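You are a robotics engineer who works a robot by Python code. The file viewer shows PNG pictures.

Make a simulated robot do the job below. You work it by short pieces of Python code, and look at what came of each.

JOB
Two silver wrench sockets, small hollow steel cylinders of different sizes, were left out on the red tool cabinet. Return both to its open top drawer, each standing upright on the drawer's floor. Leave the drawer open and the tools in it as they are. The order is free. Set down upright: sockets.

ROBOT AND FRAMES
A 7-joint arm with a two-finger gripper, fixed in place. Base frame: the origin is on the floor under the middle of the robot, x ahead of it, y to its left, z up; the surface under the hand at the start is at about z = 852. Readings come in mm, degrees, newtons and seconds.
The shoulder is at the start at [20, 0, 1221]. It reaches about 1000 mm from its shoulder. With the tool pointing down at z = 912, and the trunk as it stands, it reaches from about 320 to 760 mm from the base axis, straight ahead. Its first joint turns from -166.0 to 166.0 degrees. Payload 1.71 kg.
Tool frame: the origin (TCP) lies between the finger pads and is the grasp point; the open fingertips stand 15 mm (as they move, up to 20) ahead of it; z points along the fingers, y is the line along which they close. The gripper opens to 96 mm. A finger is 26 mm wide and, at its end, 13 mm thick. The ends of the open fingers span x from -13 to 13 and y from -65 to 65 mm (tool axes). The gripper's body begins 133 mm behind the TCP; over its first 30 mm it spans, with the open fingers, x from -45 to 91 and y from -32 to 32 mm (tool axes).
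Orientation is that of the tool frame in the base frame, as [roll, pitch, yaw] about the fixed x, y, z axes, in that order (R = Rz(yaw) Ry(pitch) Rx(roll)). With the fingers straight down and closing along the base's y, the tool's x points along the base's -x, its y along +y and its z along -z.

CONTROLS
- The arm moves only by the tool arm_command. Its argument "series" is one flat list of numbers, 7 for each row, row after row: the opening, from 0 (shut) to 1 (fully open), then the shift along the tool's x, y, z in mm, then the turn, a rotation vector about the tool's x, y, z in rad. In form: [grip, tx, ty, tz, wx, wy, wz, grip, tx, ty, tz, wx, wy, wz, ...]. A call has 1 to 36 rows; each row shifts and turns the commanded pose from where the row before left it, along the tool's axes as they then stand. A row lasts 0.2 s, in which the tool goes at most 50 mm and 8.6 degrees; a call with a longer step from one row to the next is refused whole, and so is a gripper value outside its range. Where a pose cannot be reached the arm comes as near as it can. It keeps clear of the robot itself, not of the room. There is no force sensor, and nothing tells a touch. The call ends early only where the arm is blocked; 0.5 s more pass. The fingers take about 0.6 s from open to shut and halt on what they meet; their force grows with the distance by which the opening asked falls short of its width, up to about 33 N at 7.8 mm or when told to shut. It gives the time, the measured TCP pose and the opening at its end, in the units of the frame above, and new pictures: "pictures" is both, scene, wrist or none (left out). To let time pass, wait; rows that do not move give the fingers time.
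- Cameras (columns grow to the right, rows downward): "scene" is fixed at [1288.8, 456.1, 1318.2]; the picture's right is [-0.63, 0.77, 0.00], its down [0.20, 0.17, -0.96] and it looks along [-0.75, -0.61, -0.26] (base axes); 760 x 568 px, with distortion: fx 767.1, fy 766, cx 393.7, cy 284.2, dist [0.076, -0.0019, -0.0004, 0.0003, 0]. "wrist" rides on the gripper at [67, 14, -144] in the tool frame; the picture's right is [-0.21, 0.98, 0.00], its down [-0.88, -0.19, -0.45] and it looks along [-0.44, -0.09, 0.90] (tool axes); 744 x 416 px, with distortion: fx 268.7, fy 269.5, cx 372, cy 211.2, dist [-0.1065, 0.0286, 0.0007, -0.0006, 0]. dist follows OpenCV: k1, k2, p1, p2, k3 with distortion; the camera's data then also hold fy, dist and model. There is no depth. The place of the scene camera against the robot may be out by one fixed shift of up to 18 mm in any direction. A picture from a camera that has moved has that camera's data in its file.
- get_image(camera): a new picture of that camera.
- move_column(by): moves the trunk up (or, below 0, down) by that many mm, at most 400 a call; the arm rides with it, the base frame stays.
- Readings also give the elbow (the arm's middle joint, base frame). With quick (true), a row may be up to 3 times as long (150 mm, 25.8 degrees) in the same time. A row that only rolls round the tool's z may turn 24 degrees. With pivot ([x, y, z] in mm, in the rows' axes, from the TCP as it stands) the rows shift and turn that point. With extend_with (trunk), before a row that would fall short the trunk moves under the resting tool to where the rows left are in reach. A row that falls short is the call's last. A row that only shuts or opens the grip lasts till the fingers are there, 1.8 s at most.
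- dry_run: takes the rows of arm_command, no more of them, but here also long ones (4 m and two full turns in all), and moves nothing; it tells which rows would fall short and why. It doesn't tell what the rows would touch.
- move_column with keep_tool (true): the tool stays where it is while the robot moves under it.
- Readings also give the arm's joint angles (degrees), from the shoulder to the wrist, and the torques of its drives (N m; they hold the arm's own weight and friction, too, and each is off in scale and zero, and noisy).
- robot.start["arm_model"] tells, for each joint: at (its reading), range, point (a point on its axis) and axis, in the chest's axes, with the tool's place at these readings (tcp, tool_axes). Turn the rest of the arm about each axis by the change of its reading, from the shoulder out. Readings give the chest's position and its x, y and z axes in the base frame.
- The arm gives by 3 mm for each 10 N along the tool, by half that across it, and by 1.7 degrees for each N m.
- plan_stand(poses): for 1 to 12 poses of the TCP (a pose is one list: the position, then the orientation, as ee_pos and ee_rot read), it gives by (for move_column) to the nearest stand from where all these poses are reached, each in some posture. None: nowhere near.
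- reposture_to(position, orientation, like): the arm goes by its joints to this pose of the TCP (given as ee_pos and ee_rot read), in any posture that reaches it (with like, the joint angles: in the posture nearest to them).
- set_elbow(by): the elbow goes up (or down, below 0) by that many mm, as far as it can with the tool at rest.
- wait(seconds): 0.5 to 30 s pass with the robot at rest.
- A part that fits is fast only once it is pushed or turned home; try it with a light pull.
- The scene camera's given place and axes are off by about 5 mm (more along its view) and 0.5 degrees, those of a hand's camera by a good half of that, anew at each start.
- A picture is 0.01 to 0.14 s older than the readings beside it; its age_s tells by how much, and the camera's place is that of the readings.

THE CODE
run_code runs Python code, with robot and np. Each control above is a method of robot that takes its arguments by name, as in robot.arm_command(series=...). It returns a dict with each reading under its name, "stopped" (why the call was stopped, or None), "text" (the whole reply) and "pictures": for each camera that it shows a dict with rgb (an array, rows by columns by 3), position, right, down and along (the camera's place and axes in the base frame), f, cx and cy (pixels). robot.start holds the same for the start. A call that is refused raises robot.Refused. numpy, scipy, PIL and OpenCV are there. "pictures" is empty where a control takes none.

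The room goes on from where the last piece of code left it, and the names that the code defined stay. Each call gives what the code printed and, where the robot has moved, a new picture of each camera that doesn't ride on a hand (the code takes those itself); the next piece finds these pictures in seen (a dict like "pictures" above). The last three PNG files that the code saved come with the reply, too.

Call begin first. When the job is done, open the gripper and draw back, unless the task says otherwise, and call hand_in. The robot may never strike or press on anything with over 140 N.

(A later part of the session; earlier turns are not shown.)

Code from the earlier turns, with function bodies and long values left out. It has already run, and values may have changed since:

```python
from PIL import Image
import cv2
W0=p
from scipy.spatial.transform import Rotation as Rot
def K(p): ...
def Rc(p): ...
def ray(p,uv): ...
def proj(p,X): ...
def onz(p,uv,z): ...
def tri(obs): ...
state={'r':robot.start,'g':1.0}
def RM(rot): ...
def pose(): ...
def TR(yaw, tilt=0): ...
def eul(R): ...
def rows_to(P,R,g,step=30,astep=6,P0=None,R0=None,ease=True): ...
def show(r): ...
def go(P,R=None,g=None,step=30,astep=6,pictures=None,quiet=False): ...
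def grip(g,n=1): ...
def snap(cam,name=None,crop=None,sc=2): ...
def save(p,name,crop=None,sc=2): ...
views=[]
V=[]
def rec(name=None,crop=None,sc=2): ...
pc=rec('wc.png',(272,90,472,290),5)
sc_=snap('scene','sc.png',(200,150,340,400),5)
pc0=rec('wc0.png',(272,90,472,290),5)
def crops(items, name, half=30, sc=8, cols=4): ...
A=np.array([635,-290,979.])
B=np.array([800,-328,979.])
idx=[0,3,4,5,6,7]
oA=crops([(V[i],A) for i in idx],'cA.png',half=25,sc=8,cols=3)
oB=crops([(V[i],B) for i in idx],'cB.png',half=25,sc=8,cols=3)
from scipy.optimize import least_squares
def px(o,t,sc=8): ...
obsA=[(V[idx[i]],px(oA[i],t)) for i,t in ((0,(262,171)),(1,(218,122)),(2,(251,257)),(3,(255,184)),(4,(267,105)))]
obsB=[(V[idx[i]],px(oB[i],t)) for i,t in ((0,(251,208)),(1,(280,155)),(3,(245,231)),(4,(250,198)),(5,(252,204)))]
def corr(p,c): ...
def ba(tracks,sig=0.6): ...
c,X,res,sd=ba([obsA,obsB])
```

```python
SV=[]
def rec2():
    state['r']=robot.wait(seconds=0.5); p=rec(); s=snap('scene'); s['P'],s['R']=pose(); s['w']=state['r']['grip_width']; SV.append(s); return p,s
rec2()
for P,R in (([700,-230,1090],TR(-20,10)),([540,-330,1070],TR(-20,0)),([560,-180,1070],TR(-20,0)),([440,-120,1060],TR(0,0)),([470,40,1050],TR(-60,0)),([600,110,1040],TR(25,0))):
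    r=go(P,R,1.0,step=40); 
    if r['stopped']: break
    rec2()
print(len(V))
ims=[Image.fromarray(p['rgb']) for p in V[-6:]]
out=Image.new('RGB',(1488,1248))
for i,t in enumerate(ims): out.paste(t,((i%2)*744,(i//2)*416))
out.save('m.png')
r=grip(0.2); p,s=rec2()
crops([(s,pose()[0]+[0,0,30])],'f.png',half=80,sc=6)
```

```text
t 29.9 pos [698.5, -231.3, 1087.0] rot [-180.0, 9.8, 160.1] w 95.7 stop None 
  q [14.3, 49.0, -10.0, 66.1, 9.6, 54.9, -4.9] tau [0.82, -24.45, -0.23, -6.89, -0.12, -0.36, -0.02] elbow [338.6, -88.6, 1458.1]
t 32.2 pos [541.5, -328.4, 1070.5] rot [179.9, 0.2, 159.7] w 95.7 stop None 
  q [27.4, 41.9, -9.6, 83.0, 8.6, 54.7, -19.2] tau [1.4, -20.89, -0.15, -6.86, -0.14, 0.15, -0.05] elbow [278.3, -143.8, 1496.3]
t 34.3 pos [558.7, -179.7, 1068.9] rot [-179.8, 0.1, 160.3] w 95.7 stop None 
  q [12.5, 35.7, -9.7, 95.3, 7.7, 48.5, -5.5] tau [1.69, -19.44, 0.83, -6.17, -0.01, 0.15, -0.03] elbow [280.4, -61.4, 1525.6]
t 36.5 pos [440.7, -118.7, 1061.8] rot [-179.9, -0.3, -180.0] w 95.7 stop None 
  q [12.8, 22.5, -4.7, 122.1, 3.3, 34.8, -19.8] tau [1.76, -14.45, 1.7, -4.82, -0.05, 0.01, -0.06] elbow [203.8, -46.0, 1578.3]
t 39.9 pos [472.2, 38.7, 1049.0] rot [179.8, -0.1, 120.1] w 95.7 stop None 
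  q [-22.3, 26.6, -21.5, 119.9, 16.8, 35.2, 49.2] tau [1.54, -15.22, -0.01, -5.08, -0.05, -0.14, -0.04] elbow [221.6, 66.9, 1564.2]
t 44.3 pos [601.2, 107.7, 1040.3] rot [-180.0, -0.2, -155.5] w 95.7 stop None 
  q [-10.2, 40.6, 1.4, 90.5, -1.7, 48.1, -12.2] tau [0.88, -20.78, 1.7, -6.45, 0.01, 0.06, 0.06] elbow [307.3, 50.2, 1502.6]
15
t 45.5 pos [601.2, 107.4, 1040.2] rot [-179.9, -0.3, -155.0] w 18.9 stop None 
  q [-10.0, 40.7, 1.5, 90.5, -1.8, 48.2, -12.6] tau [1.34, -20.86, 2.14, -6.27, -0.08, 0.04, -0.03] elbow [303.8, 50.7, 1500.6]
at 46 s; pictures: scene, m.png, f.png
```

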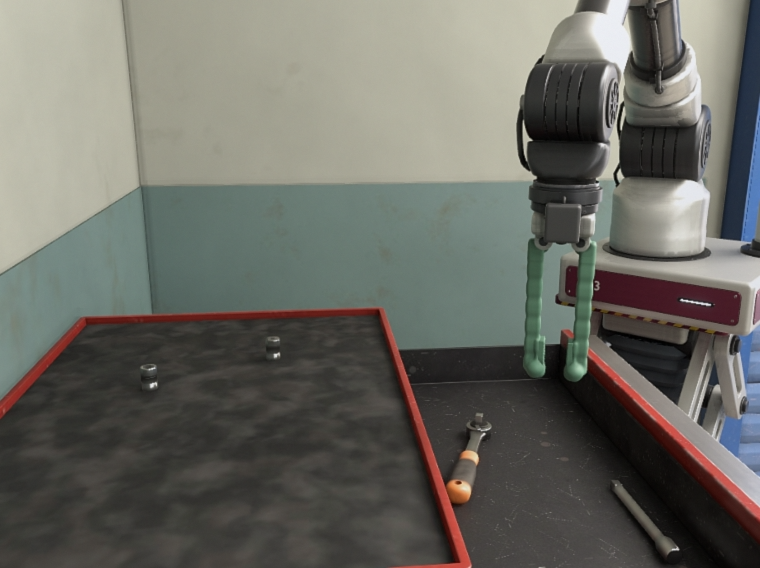

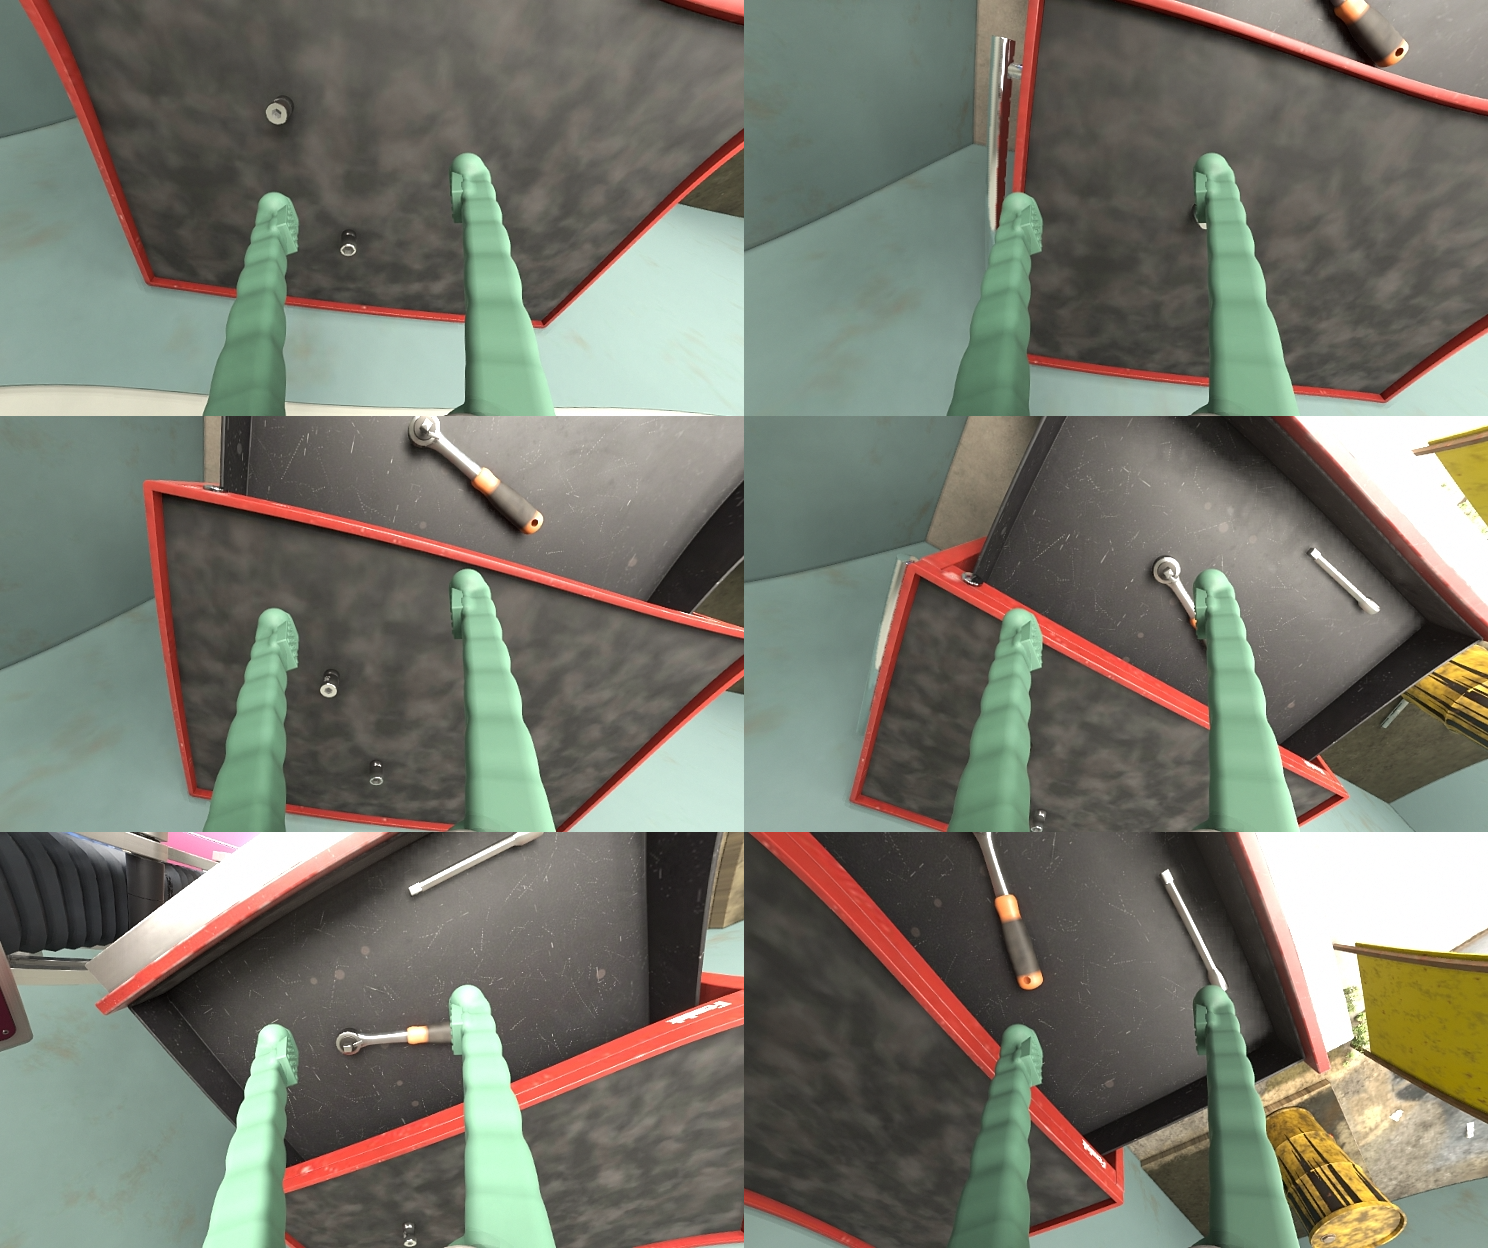

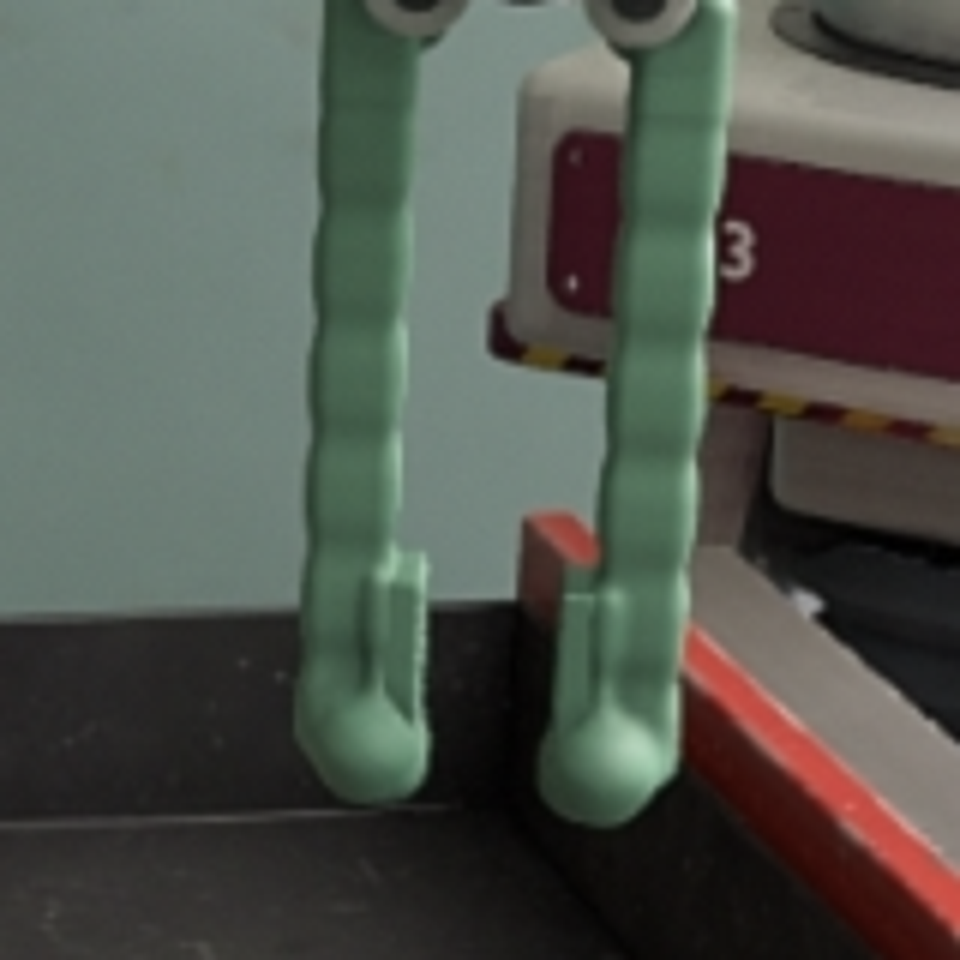

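```python
from scipy import ndimage as ni
import time
O=np.array([380,-314.]);eu=np.array([484,493.]);eu/=np.linalg.norm(eu);ev=np.array([eu[1]*-1,eu[0]])
def uv2xy(u,v): return O+np.multiply.outer(u,eu)+np.multiply.outer(v,ev)
def fproj(p,X):
    c=(X-p['position'])@Rc(p); z=np.maximum(c[...,2],1e-3); x=c[...,0]/z;y=c[...,1]/z
    k1,k2,p1,p2,k3=p['dist'];r2=x*x+y*y;d=1+k1*r2+k2*r2*r2
    xd=x*d+2*p1*x*y+p2*(r2+2*x*x);yd=y*d+p1*(r2+2*y*y)+2*p2*x*y
    return np.stack([p['f']*xd+p['cx'],p['fy']*yd+p['cy']],-1)
def rect(p,z,ur,vr,res=1.0):
    U,Vv=np.meshgrid(np.arange(*ur,res),np.arange(*vr,res));xy=uv2xy(U,Vv);X=np.dstack([xy,np.full(U.shape,z)])
    m=fproj(p,X).astype(np.float32)
    rgb=cv2.remap(p['rgb'],m[...,0],m[...,1],cv2.INTER_CUBIC)
    f=p['rgb'].astype(float);bad=(f.max(2)-f.min(2))>0.25*f.max(2)
    bad|=(f[...,1]-f[...,0]>10)
    bad=ni.binary_dilation(ni.binary_opening(bad,iterations=1),iterations=4)
    ok=cv2.remap((~bad).astype(np.uint8),m[...,0],m[...,1],cv2.INTER_NEAREST)>0
    return rgb,ok,X
ALL=[W0,views[0]]+[V[0]]+V[3:15]
for p in ALL: p['position']=np.array(p['position'],float)
def mosaic(z,ur,vr,name,cc=np.zeros(6),lst=None,cols=3):
    t=[rect(corr(p,cc),z,ur,vr) for p in (lst or ALL)];h,w=t[0][1].shape
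    out=np.zeros((h*((len(t)+cols-1)//cols),w*cols,3),np.uint8)
    for i,(a,ok,_) in enumerate(t): out[(i//cols)*h:(i//cols+1)*h,(i%cols)*w:(i%cols+1)*w]=a*(0.4+0.6*ok[...,None])
    Image.fromarray(out).save(name)
mosaic(850,(0,700),(-60,340),'dr.png',lst=[ALL[i] for i in (0,1,11,12,13,14)],cols=2)
mosaic(950,(-20,720),(-480,20),'mt.png',lst=[ALL[i] for i in (1,2,4,6,9,11)],cols=2)
```

```text
at 46 s; pictures: dr.png, mt.png
```

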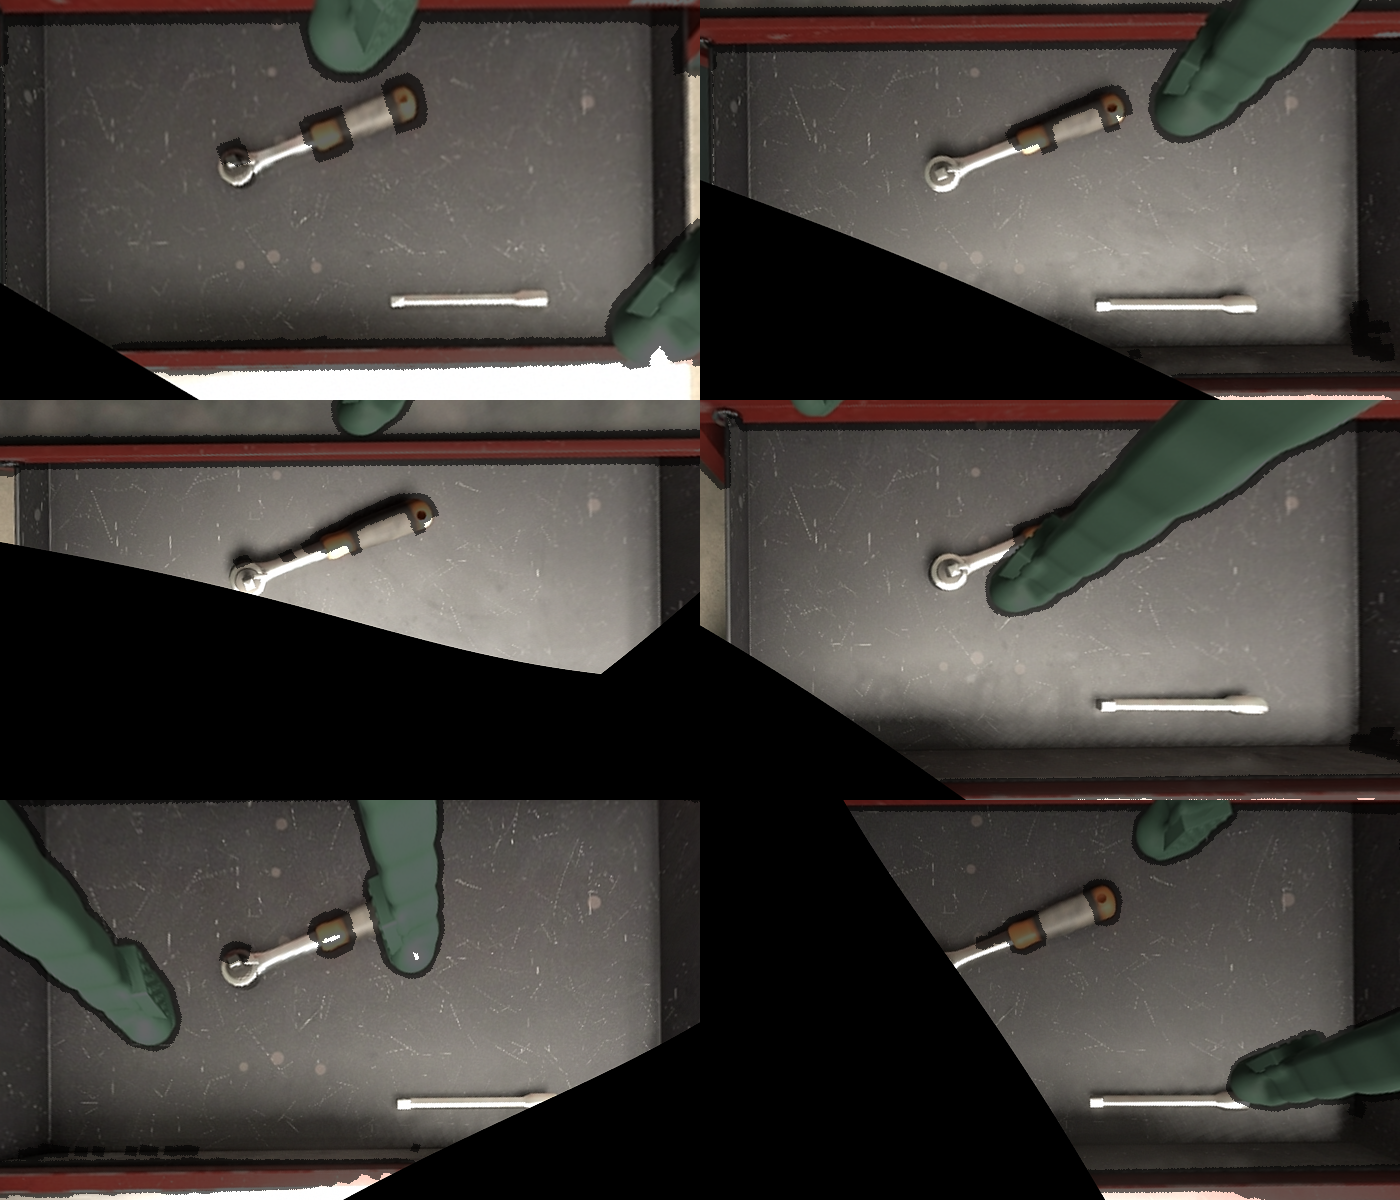

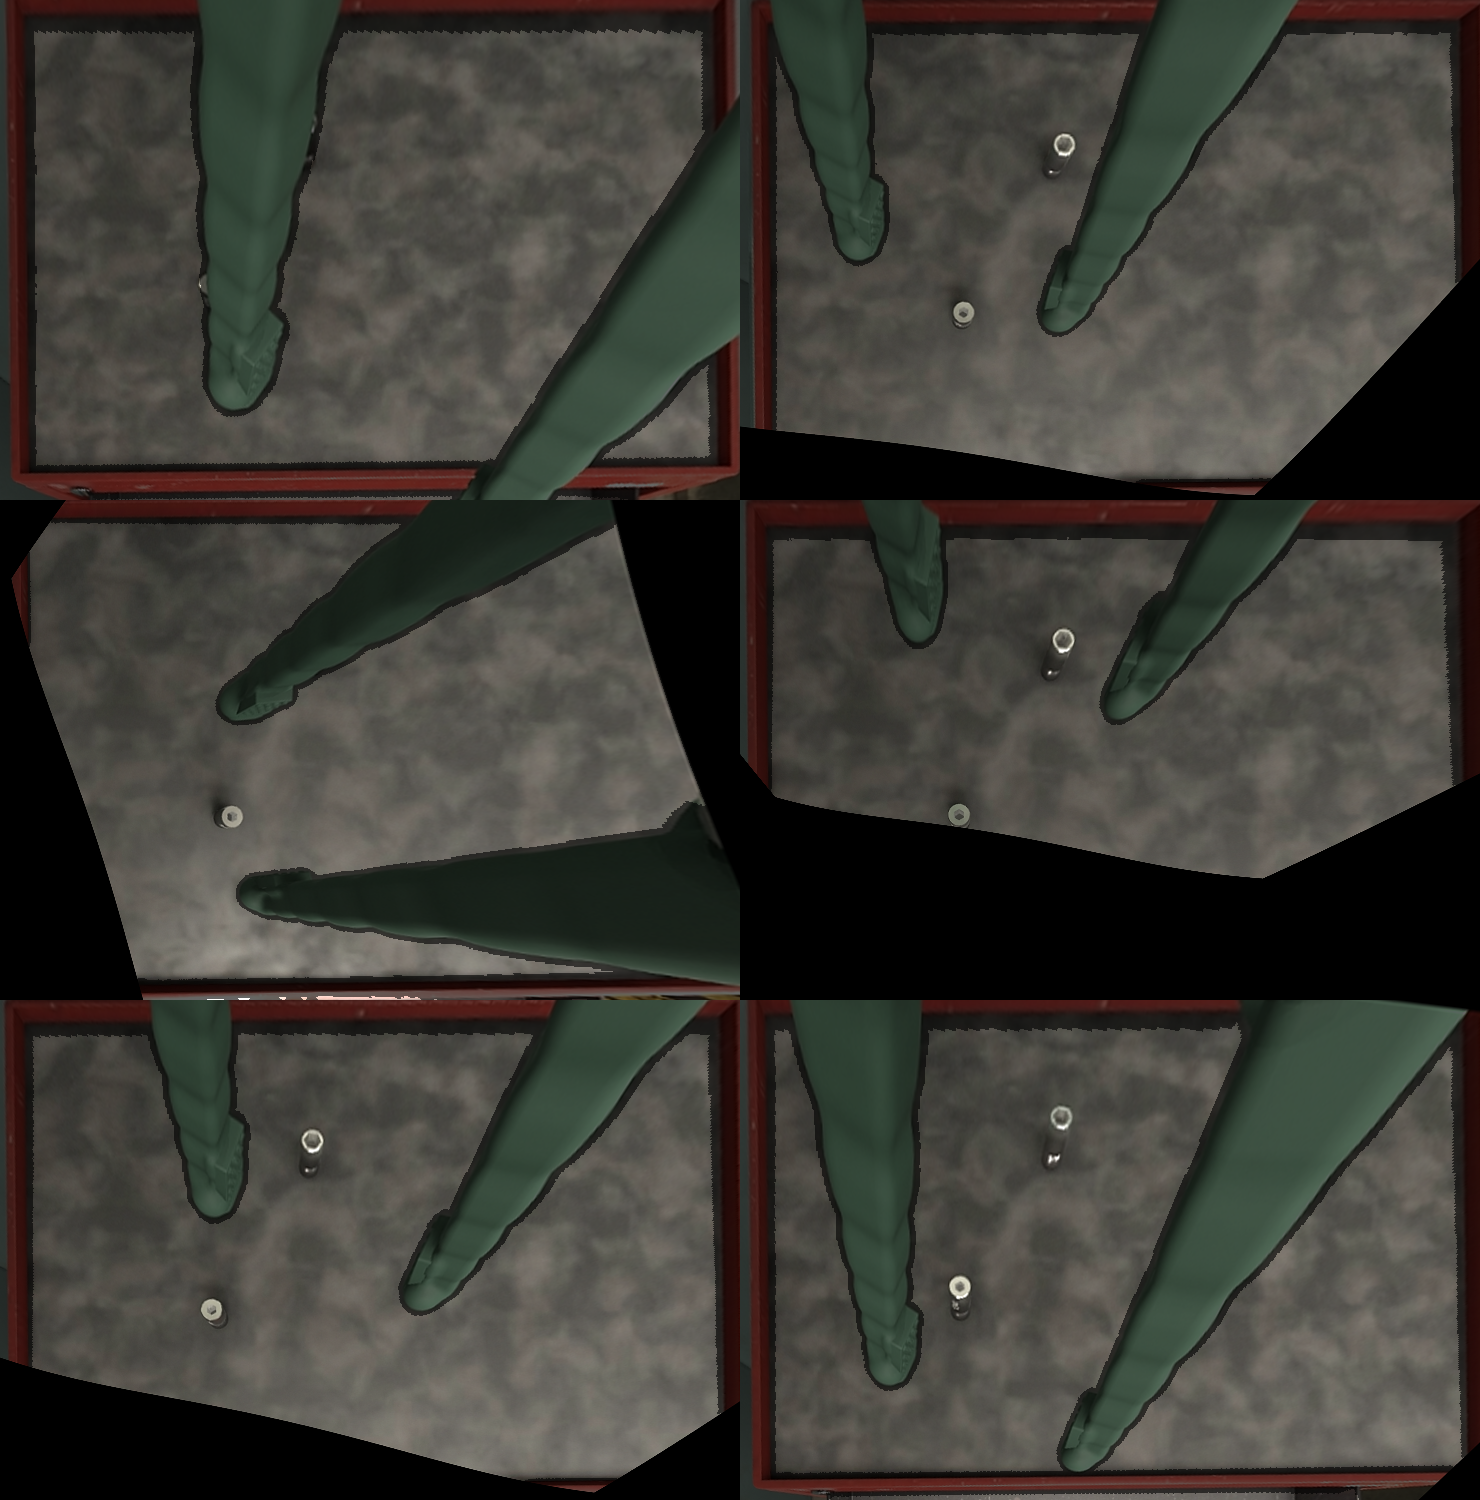

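```python
def touv(X): d=X[...,:2]-O; return d@eu,d@ev
def hp(rgb,ok,s1,s2):
    g=np.log(rgb.astype(np.float32).mean(2)+10);m=ok.astype(np.float32)
    a=ni.gaussian_filter(g*m,s1)/(ni.gaussian_filter(m,s1)+1e-4);b=ni.gaussian_filter(g*m,s2)/(ni.gaussian_filter(m,s2)+1e-4)
    return ((a-b)*m).astype(np.float32)
def segd(U,Vv,a,b):
    a=np.array(a,float);b=np.array(b,float);d=b-a;t=np.clip(((U-a[0])*d[0]+(Vv-a[1])*d[1])/(d@d),0,1);return np.hypot(U-a[0]-t*d[0],Vv-a[1]-t*d[1])
def match(cams,z,ur,vr,kind,h=22,S=14,thr=0.8):
    I=[];M=[]
    for p in cams:
        rgb,ok,X=rect(p,z,ur,vr);U,Vv=touv(X)
        if kind=='mat':
            for s_ in (Aw,Bw):
                top=p['position']+(s_-p['position'])*(z-p['position'][2])/(s_[2]-p['position'][2])
                ok&=segd(U,Vv,touv(s_),touv(top))>22
            I.append(hp(rgb,ok,1.5,12))
        else:
            ok&=segd(U,Vv,(240,110),(410,45))>32; ok&=segd(U,Vv,(395,243),(555,243))>22
            # hidden by the cabinet top
            t=(965-z)/(p['position'][2]-z); vc=touv(p['position'])[1]; ok&=(Vv+(vc-Vv)*t)>6
            I.append(hp(rgb,ok,1.0,5))
        M.append(ni.minimum_filter(ok.astype(np.uint8),2*h+5,mode='constant')>0)
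    out=[]
    H,W=I[0].shape
    for y in range(h+S,H-h-S,30):
        for x in range(h+S,W-h-S,30):
            vs=[i for i in range(len(cams)) if M[i][y,x]]
            if len(vs)<2: continue
            ref=min(vs,key=lambda i:np.linalg.norm(cams[i]['position']-X[y,x]))
            T=I[ref][y-h:y+h+1,x-h:x+h+1];tr=[(ref,fproj(cams[ref],X[y,x]))]
            for i in vs:
                if i==ref: continue
                C=cv2.matchTemplate(I[i][y-h-S:y+h+S+1,x-h-S:x+h+S+1],T,cv2.TM_CCOEFF_NORMED)
                j,k=np.unravel_index(C.argmax(),C.shape)
                if C[j,k]<thr or min(j,k)==0 or max(j,k)==2*S: continue
                dy=j-S+0.5*(C[j-1,k]-C[j+1,k])/(C[j-1,k]-2*C[j,k]+C[j+1,k]);dx=k-S+0.5*(C[j,k-1]-C[j,k+1])/(C[j,k-1]-2*C[j,k]+C[j,k+1])
                Y=X[y,x]+np.r_[eu*dx+ev*dy,0];tr.append((i,fproj(cams[i],Y)))
            if len(tr)>=2: out.append(tr)
    return out
Aw=np.array([637,-283,982.]);Bw=np.array([805,-324,982.])
def solve(TM,TD,cams,zm=950,zd=850):
    n=len(cams)
    # normalized rays per observation
    def prep(T):
        ci=np.array([i for t in T for i,_ in t]);ti=np.array([k for k,t in enumerate(T) for _ in t])
        uv=np.array([u for t in T for _,u in t])
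        nn=cv2.undistortPointsIter(uv[:,None,:].astype(float),K(cams[0]),np.array(cams[0]['dist']),None,None,(3,100,1e-10))[:,0]
        return ci,ti,np.c_[nn,np.ones(len(nn))]
    D=[prep(TM),prep(TD)];R0=np.array([Rc(p) for p in cams]);P0=np.array([p['position'] for p in cams])
    def f(x):
        c=x[:6];e=x[8:].reshape(n,6)
        R=Rot.from_rotvec(np.radians(e[:,3:])).as_matrix()@R0@Rot.from_rotvec(np.radians(c[3:])).as_matrix();P=P0+R0@c[:3]+e[:,:3]
        res=[c[:3]/2.5,c[3:]/0.3,(e[:,:3]/0.7).ravel(),(e[:,3:]/0.15).ravel()]
        for (ci,ti,nn),z in zip(D,x[6:8]):
            d=np.einsum('nij,nj->ni',R[ci],nn);s=(z-P[ci,2])/d[:,2];Y=(P[ci]+d*s[:,None])[:,:2]
            w=1/(s*np.linalg.norm(d,axis=1)/300)**2
            mu=np.stack([np.bincount(ti,Y[:,k]*w)/np.bincount(ti,w) for k in (0,1)],1)
            r=((Y-mu[ti])*np.sqrt(w)[:,None]/0.6).ravel(); res.append(np.sign(r)*np.sqrt(2*(np.sqrt(1+r*r)-1)))
        return np.concatenate(res)
    s=least_squares(f,np.r_[np.zeros(6),zm,zd,np.zeros(6*n)])
    sd=np.sqrt(np.diag(np.linalg.inv(s.jac.T@s.jac)))
    print('cam',np.round(s.x[:6],2).tolist(),'z',s.x[6:8],'sd',np.round(sd[:8],2).tolist(),'rms',np.sqrt(np.mean(s.fun[6+6*n:]**2)))
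    c=s.x[:6].copy();c[3:]=np.radians(c[3:]);e=s.x[8:].reshape(n,6);out=[]
    for p,ee in zip(cams,e):
        q=corr(p,c);R=Rot.from_rotvec(np.radians(ee[3:])).as_matrix()@Rc(q);q['right'],q['down'],q['along']=R.T;q['position']=q['position']+ee[:3];out.append(q)
    return c,s.x[6],s.x[7],out,e
t0=time.time()
TM=match(ALL,950,(15,680),(-440,-20),'mat');TD=match(ALL,850,(55,650),(-50,275),'dr',thr=0.55)
print(len(TM),len(TD),np.bincount([i for t in TM for i,_ in t]),np.bincount([i for t in TD for i,_ in t]))
CC,zm,zd,CAM,e=solve(TM,TD,ALL)
TM=match(CAM,zm,(15,680),(-440,-20),'mat',S=5);TD=match(CAM,zd,(55,650),(-50,275),'dr',thr=0.55,S=5)
CC,zm,zd,CAM,e=solve(TM,TD,ALL)
print(np.round(e,2).tolist(),time.time()-t0)
mp={id(p):q for p,q in zip(ALL,CAM)}
print(tri([(mp[id(p)],u) for p,u in obsA]),tri([(mp[id(p)],u) for p,u in obsB]))
```

```text
219 105 [ 75 140 138  64 112 122 107  84  84 131 143  81   4   4   4] [96 59  0  6 15  0  0  0  0  0  1 33 70 78 49]
cam [1.33, 1.68, 5.21, -0.03, 0.14, -0.01] z [959.4 851.6] sd [0.42, 0.56, 0.73, 0.05, 0.06, 0.07, 0.95, 1.09] rms 0.21559185753167867
cam [1.3, 1.86, 5.21, -0.03, 0.14, -0.02] z [959.7 851.7] sd [0.41, 0.54, 0.72, 0.05, 0.05, 0.06, 0.93, 1.05] rms 0.2256032872130142
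[[0.08, -0.21, -0.05, -0.02, -0.06, 0.02], [-0.59, 0.11, -0.32, 0.02, 0.06, 0.0], [0.02, -0.52, 0.84, 0.11, 0.0, -0.05], [-0.48, -0.14, 0.25, -0.03, 0.12, -0.09], [0.12, -0.5, 0.21, 0.04, 0.01, 0.06], [0.26, 1.33, -0.21, 0.07, -0.01, 0.1], [0.46, -0.17, 0.52, -0.05, -0.09, -0.03], [0.13, 0.29, 0.19, -0.04, 0.01, 0.01], [0.16, 0.33, 0.2, -0.03, 0.01, 0.0], [-0.72, -0.85, -0.5, -0.04, 0.05, 0.03], [0.13, -0.08, 0.22, 0.06, 0.07, -0.06], [0.08, -0.33, -0.6, -0.01, 0.03, 0.03], [0.05, -0.11, -0.66, 0.03, -0.1, -0.05], [0.43, 0.22, -1.0, 0.02, 0.01, 0.04], [-0.11, 0.64, 0.9, 0.04, 0.01, -0.07]] 30.693238496780396
(array([ 637.3, -282. ,  987.2]), [0.0, 0.1, 0.2, 0.1, 0.1]) (array([ 800.2, -321.2,  986.3]), [0.2, 0.4, 0.0, 0.3, 0.1])
at 46 s; pictures: none, as the robot has not moved
```

```python
A=np.array([637.3,-282.0,987.2]);B=np.array([800.2,-321.2,986.3])
from PIL import ImageDraw
def circ(C,r,n=40): t=np.linspace(0,2*np.pi,n); return np.array(C)+np.c_[r*np.cos(t),r*np.sin(t),0*t]
def overlay(p,polys,center,half=40,sc=8):
    c=proj(p,center)[0];x0,y0=int(round(c[0]))-half,int(round(c[1]))-half
    im=Image.fromarray(p['rgb']).crop((x0,y0,x0+2*half,y0+2*half)).resize((2*half*sc,2*half*sc),Image.BICUBIC);d=ImageDraw.Draw(im)
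    for pl in polys:
        q=(proj(p,pl)-[x0,y0]+0.5)*sc; d.line([tuple(a) for a in q],fill=(255,0,0),width=1)
    return im
def tile(ims,name,cols=2):
    w,h=ims[0].size;out=Image.new('RGB',(w*min(cols,len(ims)),h*((len(ims)+cols-1)//cols)))
    for i,t in enumerate(ims): out.paste(t,((i%cols)*w,(i//cols)*h))
    out.save(name)
def cyl(T,r,z0): return [circ(T,r),circ([T[0],T[1],z0],r)]
tile([overlay(mp[id(V[5])],cyl(A,9,zm),A-[0,0,12],32),overlay(mp[id(V[11])],cyl(A,9,zm),A-[0,0,12],32),overlay(mp[id(V[7])],cyl(B,9,zm),B-[0,0,12],32),overlay(mp[id(V[3])],cyl(B,9,zm),B-[0,0,12],32)],'o.png')
# camera in tool frame (mean)
Pt=np.mean([(p['position']-p['P'])@p['R'] for p in V],0);Rt=Rot.from_matrix([p['R'].T@Rc(p) for p in V]).mean().as_matrix()
def toolcam(p):
    q=dict(p);q['position']=Pt.copy();q['right'],q['down'],q['along']=Rt.T;return corr(q,CC)
print(Pt,toolcam(pc)['position'])
def rectp(y,z0=-15,z1=10,x=8): return np.array([[x,y,z0],[x,y,z1],[-x,y,z1],[-x,y,z0],[x,y,z0]],float)
tile([overlay(toolcam(pc),[rectp(9.5),rectp(-9.5),np.array([[0,0,-15.],[0,0,20]])],np.zeros(3),60,6),overlay(toolcam(pc0),[rectp(0)],np.zeros(3),60,6)],'o2.png')
```

```text
[  67.3   14.  -143.8] [  63.1   14.5 -140. ]
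at 46 s; pictures: o.png, o2.png
```

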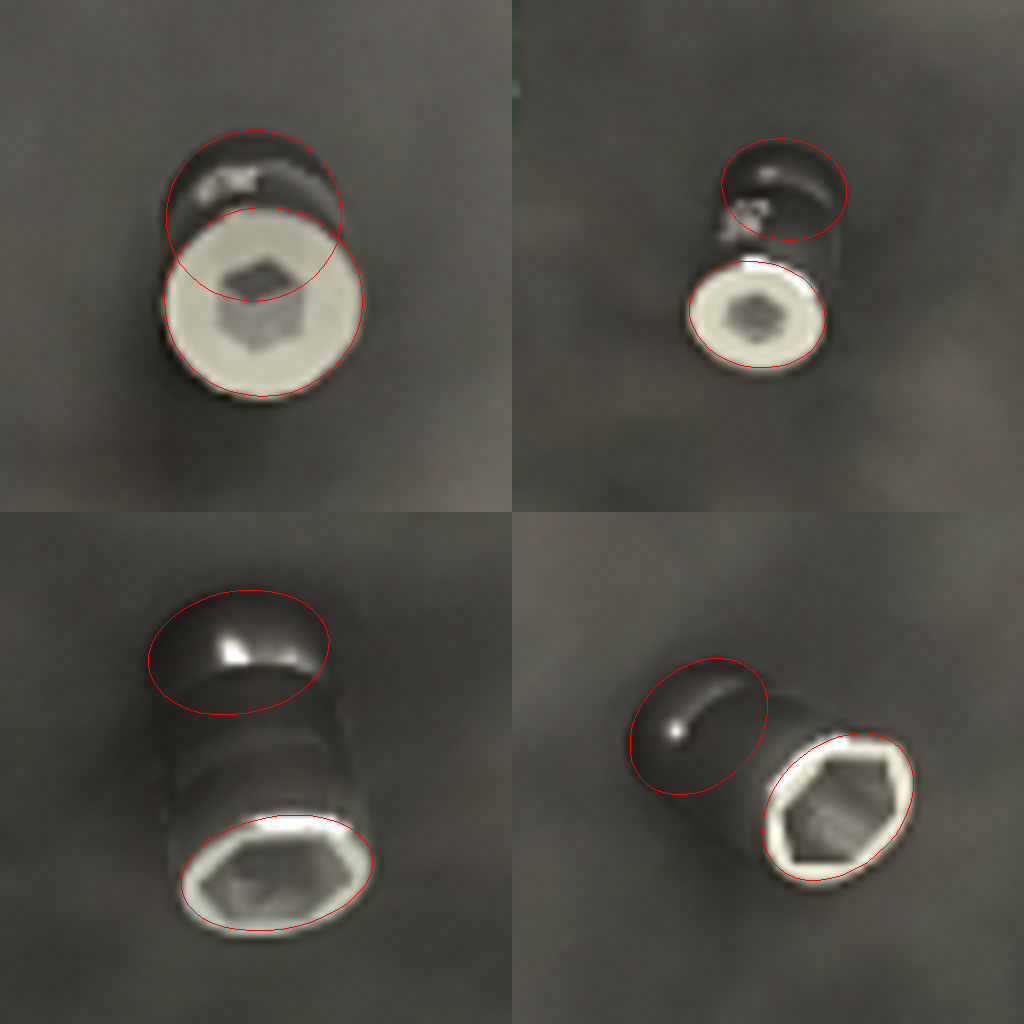

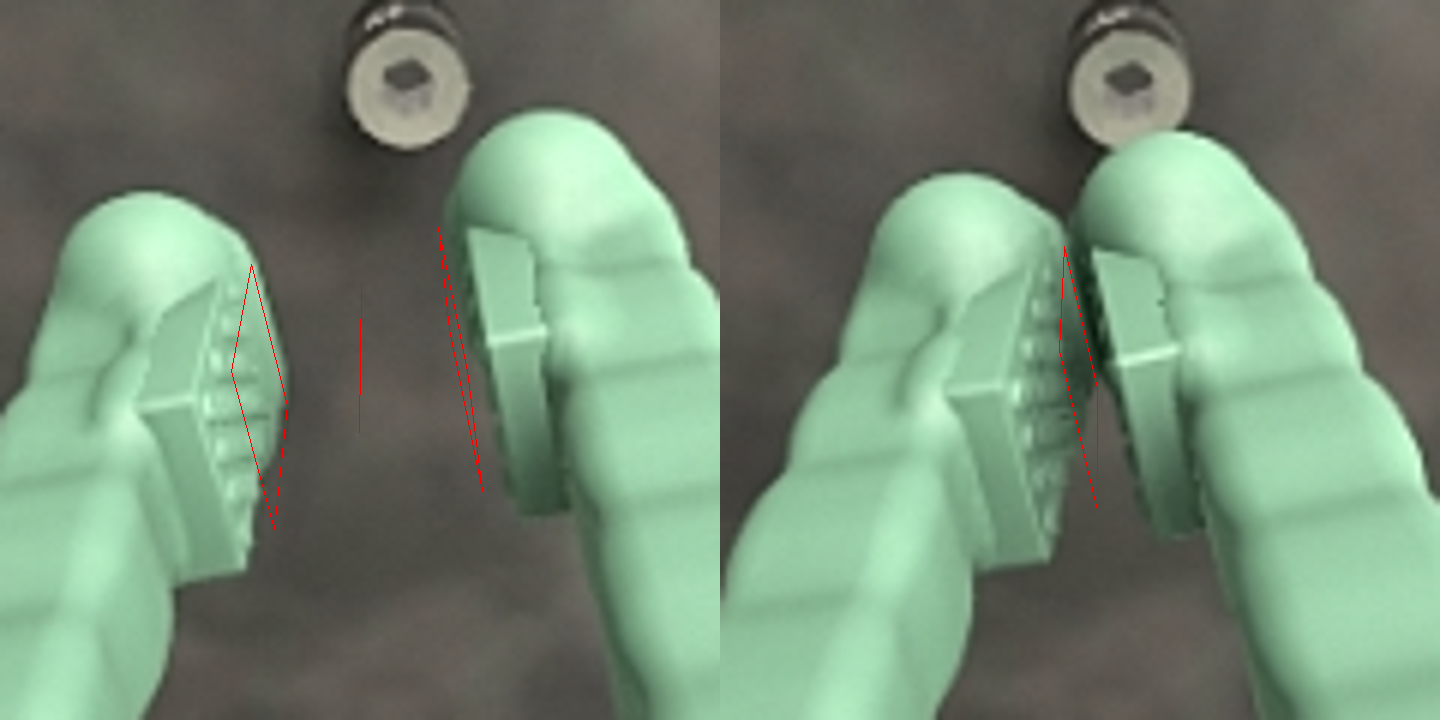

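```python
def wcam(p): return corr(p,CC)
def settle(P,R,tol=1.0,n=3):
    for i in range(n):
        p0,R0=pose();e=np.array(P)-p0;ea=np.degrees(Rot.from_matrix(R0.T@R).magnitude())
        if np.linalg.norm(e)<tol and ea<0.35: break
        go(P,R,quiet=True)
    show(state['r'])
RA=TR(-24,0)
go([637.3,-282,1060],RA,0.55,step=40)
go([637.3,-282,1018],RA,0.55,step=15)
settle([637.3,-282,1018],RA)
p,s=rec2()
P,R=pose()
tile([overlay(wcam(p),cyl(A,9.5,zm)+[np.array([P,P+R[:,2]*(P[2]-zm)])],A,60,6),overlay(s,[np.array([P,P+R[:,2]*20])],A+[0,0,20],60,6)],'o.png')
```

```text
t 49.0 pos [633.4, -282.2, 1062.5] rot [-179.9, 0.1, 155.7] w 52.6 stop None 
  q [20.7, 50.9, -9.3, 65.9, 8.6, 62.9, -6.1] tau [1.28, -23.59, 0.17, -6.91, -0.11, 0.04, -0.07] elbow [333.4, -124.8, 1443.2]
t 50.5 pos [638.4, -279.5, 1017.2] rot [-179.9, 0.0, 156.3] w 52.6 stop None 
  q [20.6, 54.6, -8.8, 66.4, 8.7, 58.8, -6.4] tau [1.44, -24.87, 0.51, -6.61, -0.23, 0.07, -0.06] elbow [347.2, -126.0, 1422.7]
t 52.3 pos [636.9, -282.8, 1019.8] rot [-180.0, 0.1, 155.9] w 52.6 stop None 
  q [20.8, 54.3, -8.9, 66.6, 8.8, 58.7, -6.3] tau [1.32, -24.35, -0.39, -6.79, -0.21, 0.08, 0.01] elbow [345.8, -127.3, 1423.1]
at 53 s; pictures: scene, o.png
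```

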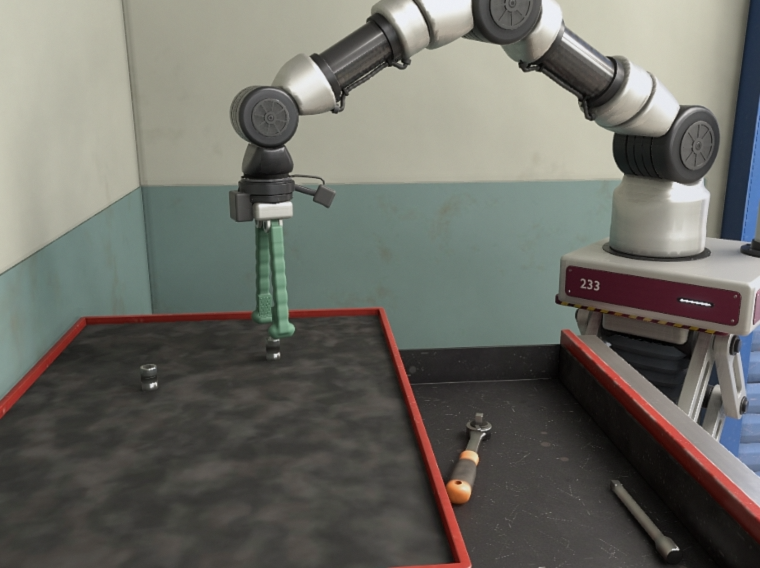

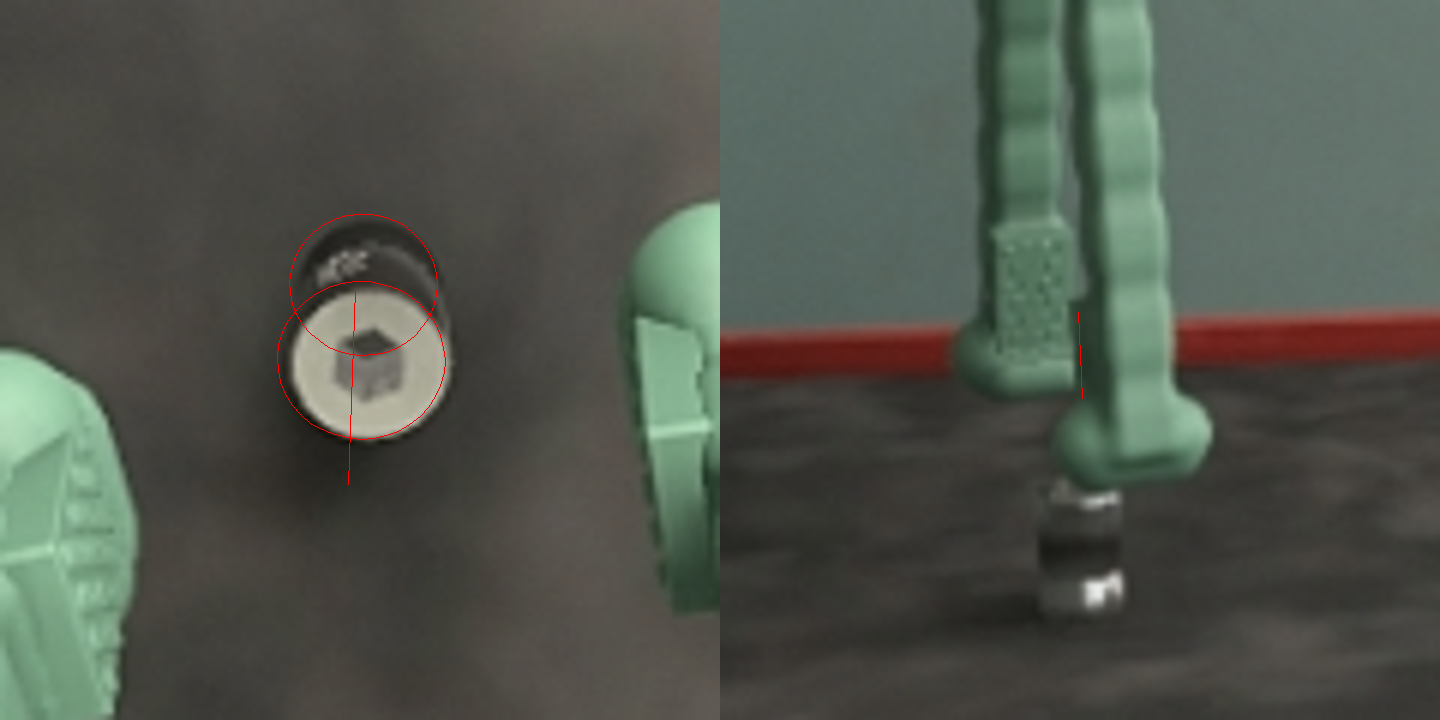

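```python
def rel(d,g=None,n=1,w=(0,0,0)):
    # shift in base axes, n rows
    if g is None: g=state['g']
    R=pose()[1];t=R.T@np.array(d,float)/n
    r=robot.arm_command(series=[float(x) for x in [g,*t,*(np.array(w)/n)]]*n);state['r']=r;state['g']=g;show(r);return r
rel(RA[:,1]*1.5+[0,0,-30],n=5)
p,s=rec2();P,R=pose();print(P)
tile([overlay(wcam(p),cyl(A,9.5,zm)+[np.array([P,P+R[:,2]*(P[2]-zm)])],A,60,6),overlay(s,[np.array([P,P+R[:,2]*20])],A+[0,0,0],40,9)],'o.png')
```

```text
t 54.3 pos [638.1, -281.9, 988.4] rot [-179.9, 0.0, 155.9] w 52.6 stop None 
  q [20.8, 56.7, -8.6, 67.1, 8.9, 55.9, -6.4] tau [1.01, -24.9, 0.12, -6.31, -0.09, -0.02, 0.03] elbow [353.8, -132.0, 1408.0]
[ 636.4 -281.2  987.8]
at 55 s; pictures: scene, o.png
```

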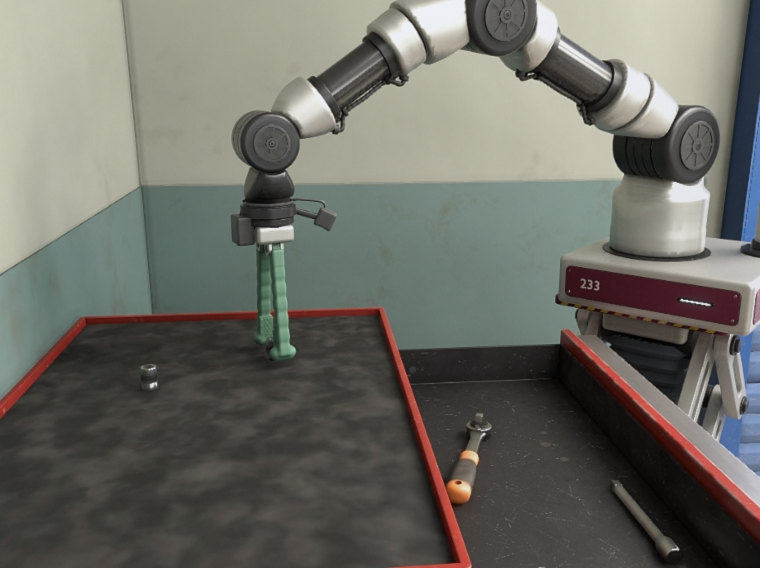

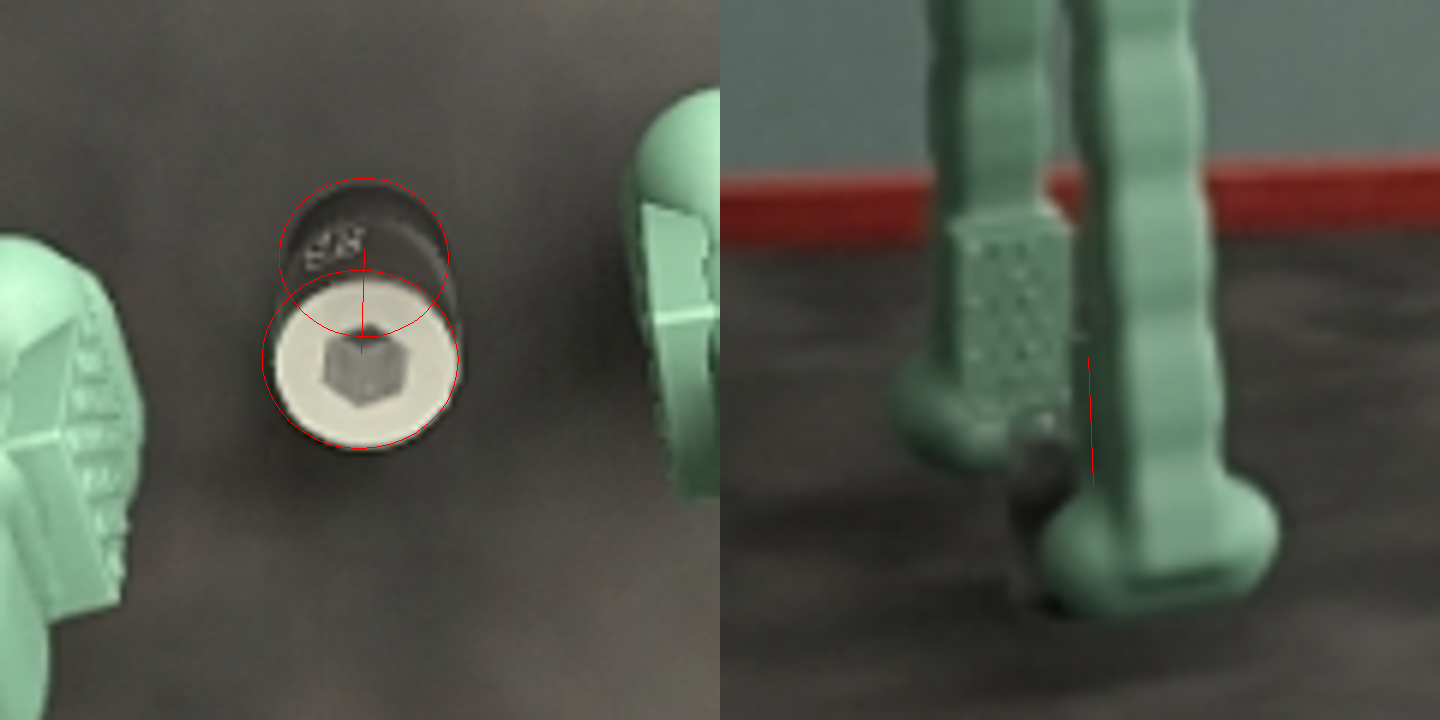

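```python
rel(RA[:,1]*0.6-RA[:,0]*0.8+[0,0,-3],n=2)
def closeslow(gs):
    r=robot.arm_command(series=[float(x) for g in gs for x in (g,0,0,0,0,0,0)]);state['r']=r;state['g']=gs[-1];show(r);return r
closeslow([0.42,0.32,0.26,0.21,0.16,0.1,0.0,0.0])
p,s=rec2();P,R=pose();print(P);gA=(p,s)
tile([overlay(wcam(p),cyl(A,9.5,zm),A,60,6),overlay(s,[],A+[0,0,0],40,9)],'o.png')
```

```text
t 55.3 pos [639.0, -281.1, 986.2] rot [-179.9, 0.0, 155.9] w 52.6 stop None 
  q [20.8, 57.0, -8.5, 67.0, 9.0, 55.8, -6.4] tau [1.21, -24.49, 0.07, -6.55, -0.08, -0.02, 0.0] elbow [354.0, -134.3, 1408.9]
t 57.8 pos [637.3, -281.2, 985.6] rot [-179.8, 0.1, 156.0] w 17.9 stop None 
  q [20.8, 56.8, -8.5, 67.4, 8.9, 55.3, -6.4] tau [1.5, -24.86, 0.24, -6.9, -0.08, 0.05, -0.08] elbow [355.2, -128.7, 1410.4]
[ 637.3 -281.1  985.6]
at 58 s; pictures: scene, o.png
```

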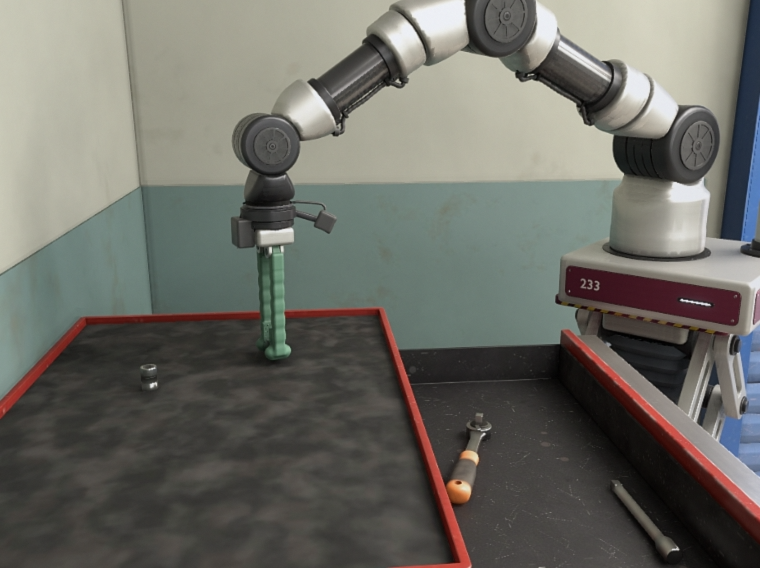

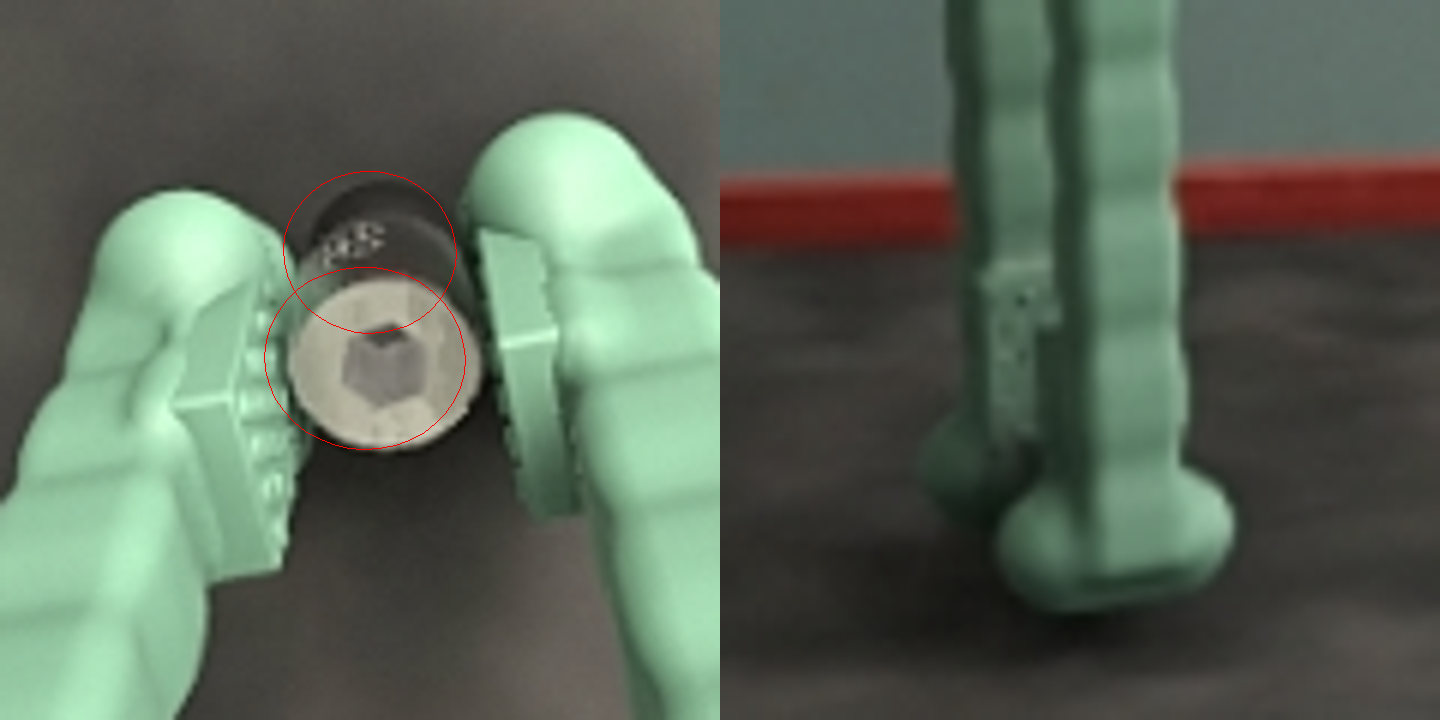

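```python
zgA=985.6-zm
rel([0,0,15],n=3); rel([0,0,45],n=3)
p1,s1=rec2()
PA=np.r_[uv2xy(150.,160.),zd+zgA];RA2=TR(30,0);print(PA)
print(robot.dry_run(series=rows_to([PA[0],PA[1],1045],RA2,0.0,step=35))['text'])
if state['r']['grip_width']>15:
    go([PA[0],PA[1],1045],RA2,step=30)
    go(PA+[0,0,30],RA2,step=20)
p,s=rec2();P,R=pose();print(P)
tile([overlay(toolcam(p1),[],np.zeros(3),60,6),overlay(toolcam(p),[],np.zeros(3),60,6),overlay(s,[],P-[0,0,20],40,9)],'o.png',3);save(p,'w.png')
```

```text
t 59.4 pos [638.1, -279.8, 999.6] rot [-179.8, 0.1, 156.0] w 17.9 stop None 
  q [20.7, 55.7, -8.6, 67.1, 8.8, 56.7, -6.3] tau [1.24, -25.12, -0.42, -6.55, -0.16, -0.1, 0.03] elbow [349.1, -129.4, 1414.2]
t 60.3 pos [637.8, -279.6, 1044.0] rot [-179.8, 0.1, 156.0] w 17.9 stop None 
  q [20.6, 52.4, -8.9, 65.9, 8.3, 61.2, -5.9] tau [1.48, -23.45, 0.29, -7.02, -0.1, 0.15, -0.05] elbow [335.8, -126.5, 1434.6]
[370.9 -94.9 877.7]
every row is in reach
t 63.9 pos [369.3, -95.5, 1046.1] rot [-180.0, 0.3, -150.0] w 0.3 stop None 
  q [21.2, 17.3, 5.6, 136.3, -2.7, 25.3, -43.4] tau [1.27, -11.81, 2.43, -4.49, -0.02, 0.05, -0.08] elbow [165.4, -50.7, 1590.1]
t 66.0 pos [371.8, -94.4, 907.0] rot [179.8, -0.2, -150.1] w 0.3 stop None 
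  q [16.5, 39.8, 0.8, 136.5, -6.2, 3.1, -39.6] tau [1.22, -16.41, 1.54, -1.98, -0.03, 0.12, 0.0] elbow [297.6, -83.5, 1505.5]
[371.8 -94.3 907.4]
at 67 s; pictures: scene, w.png
```

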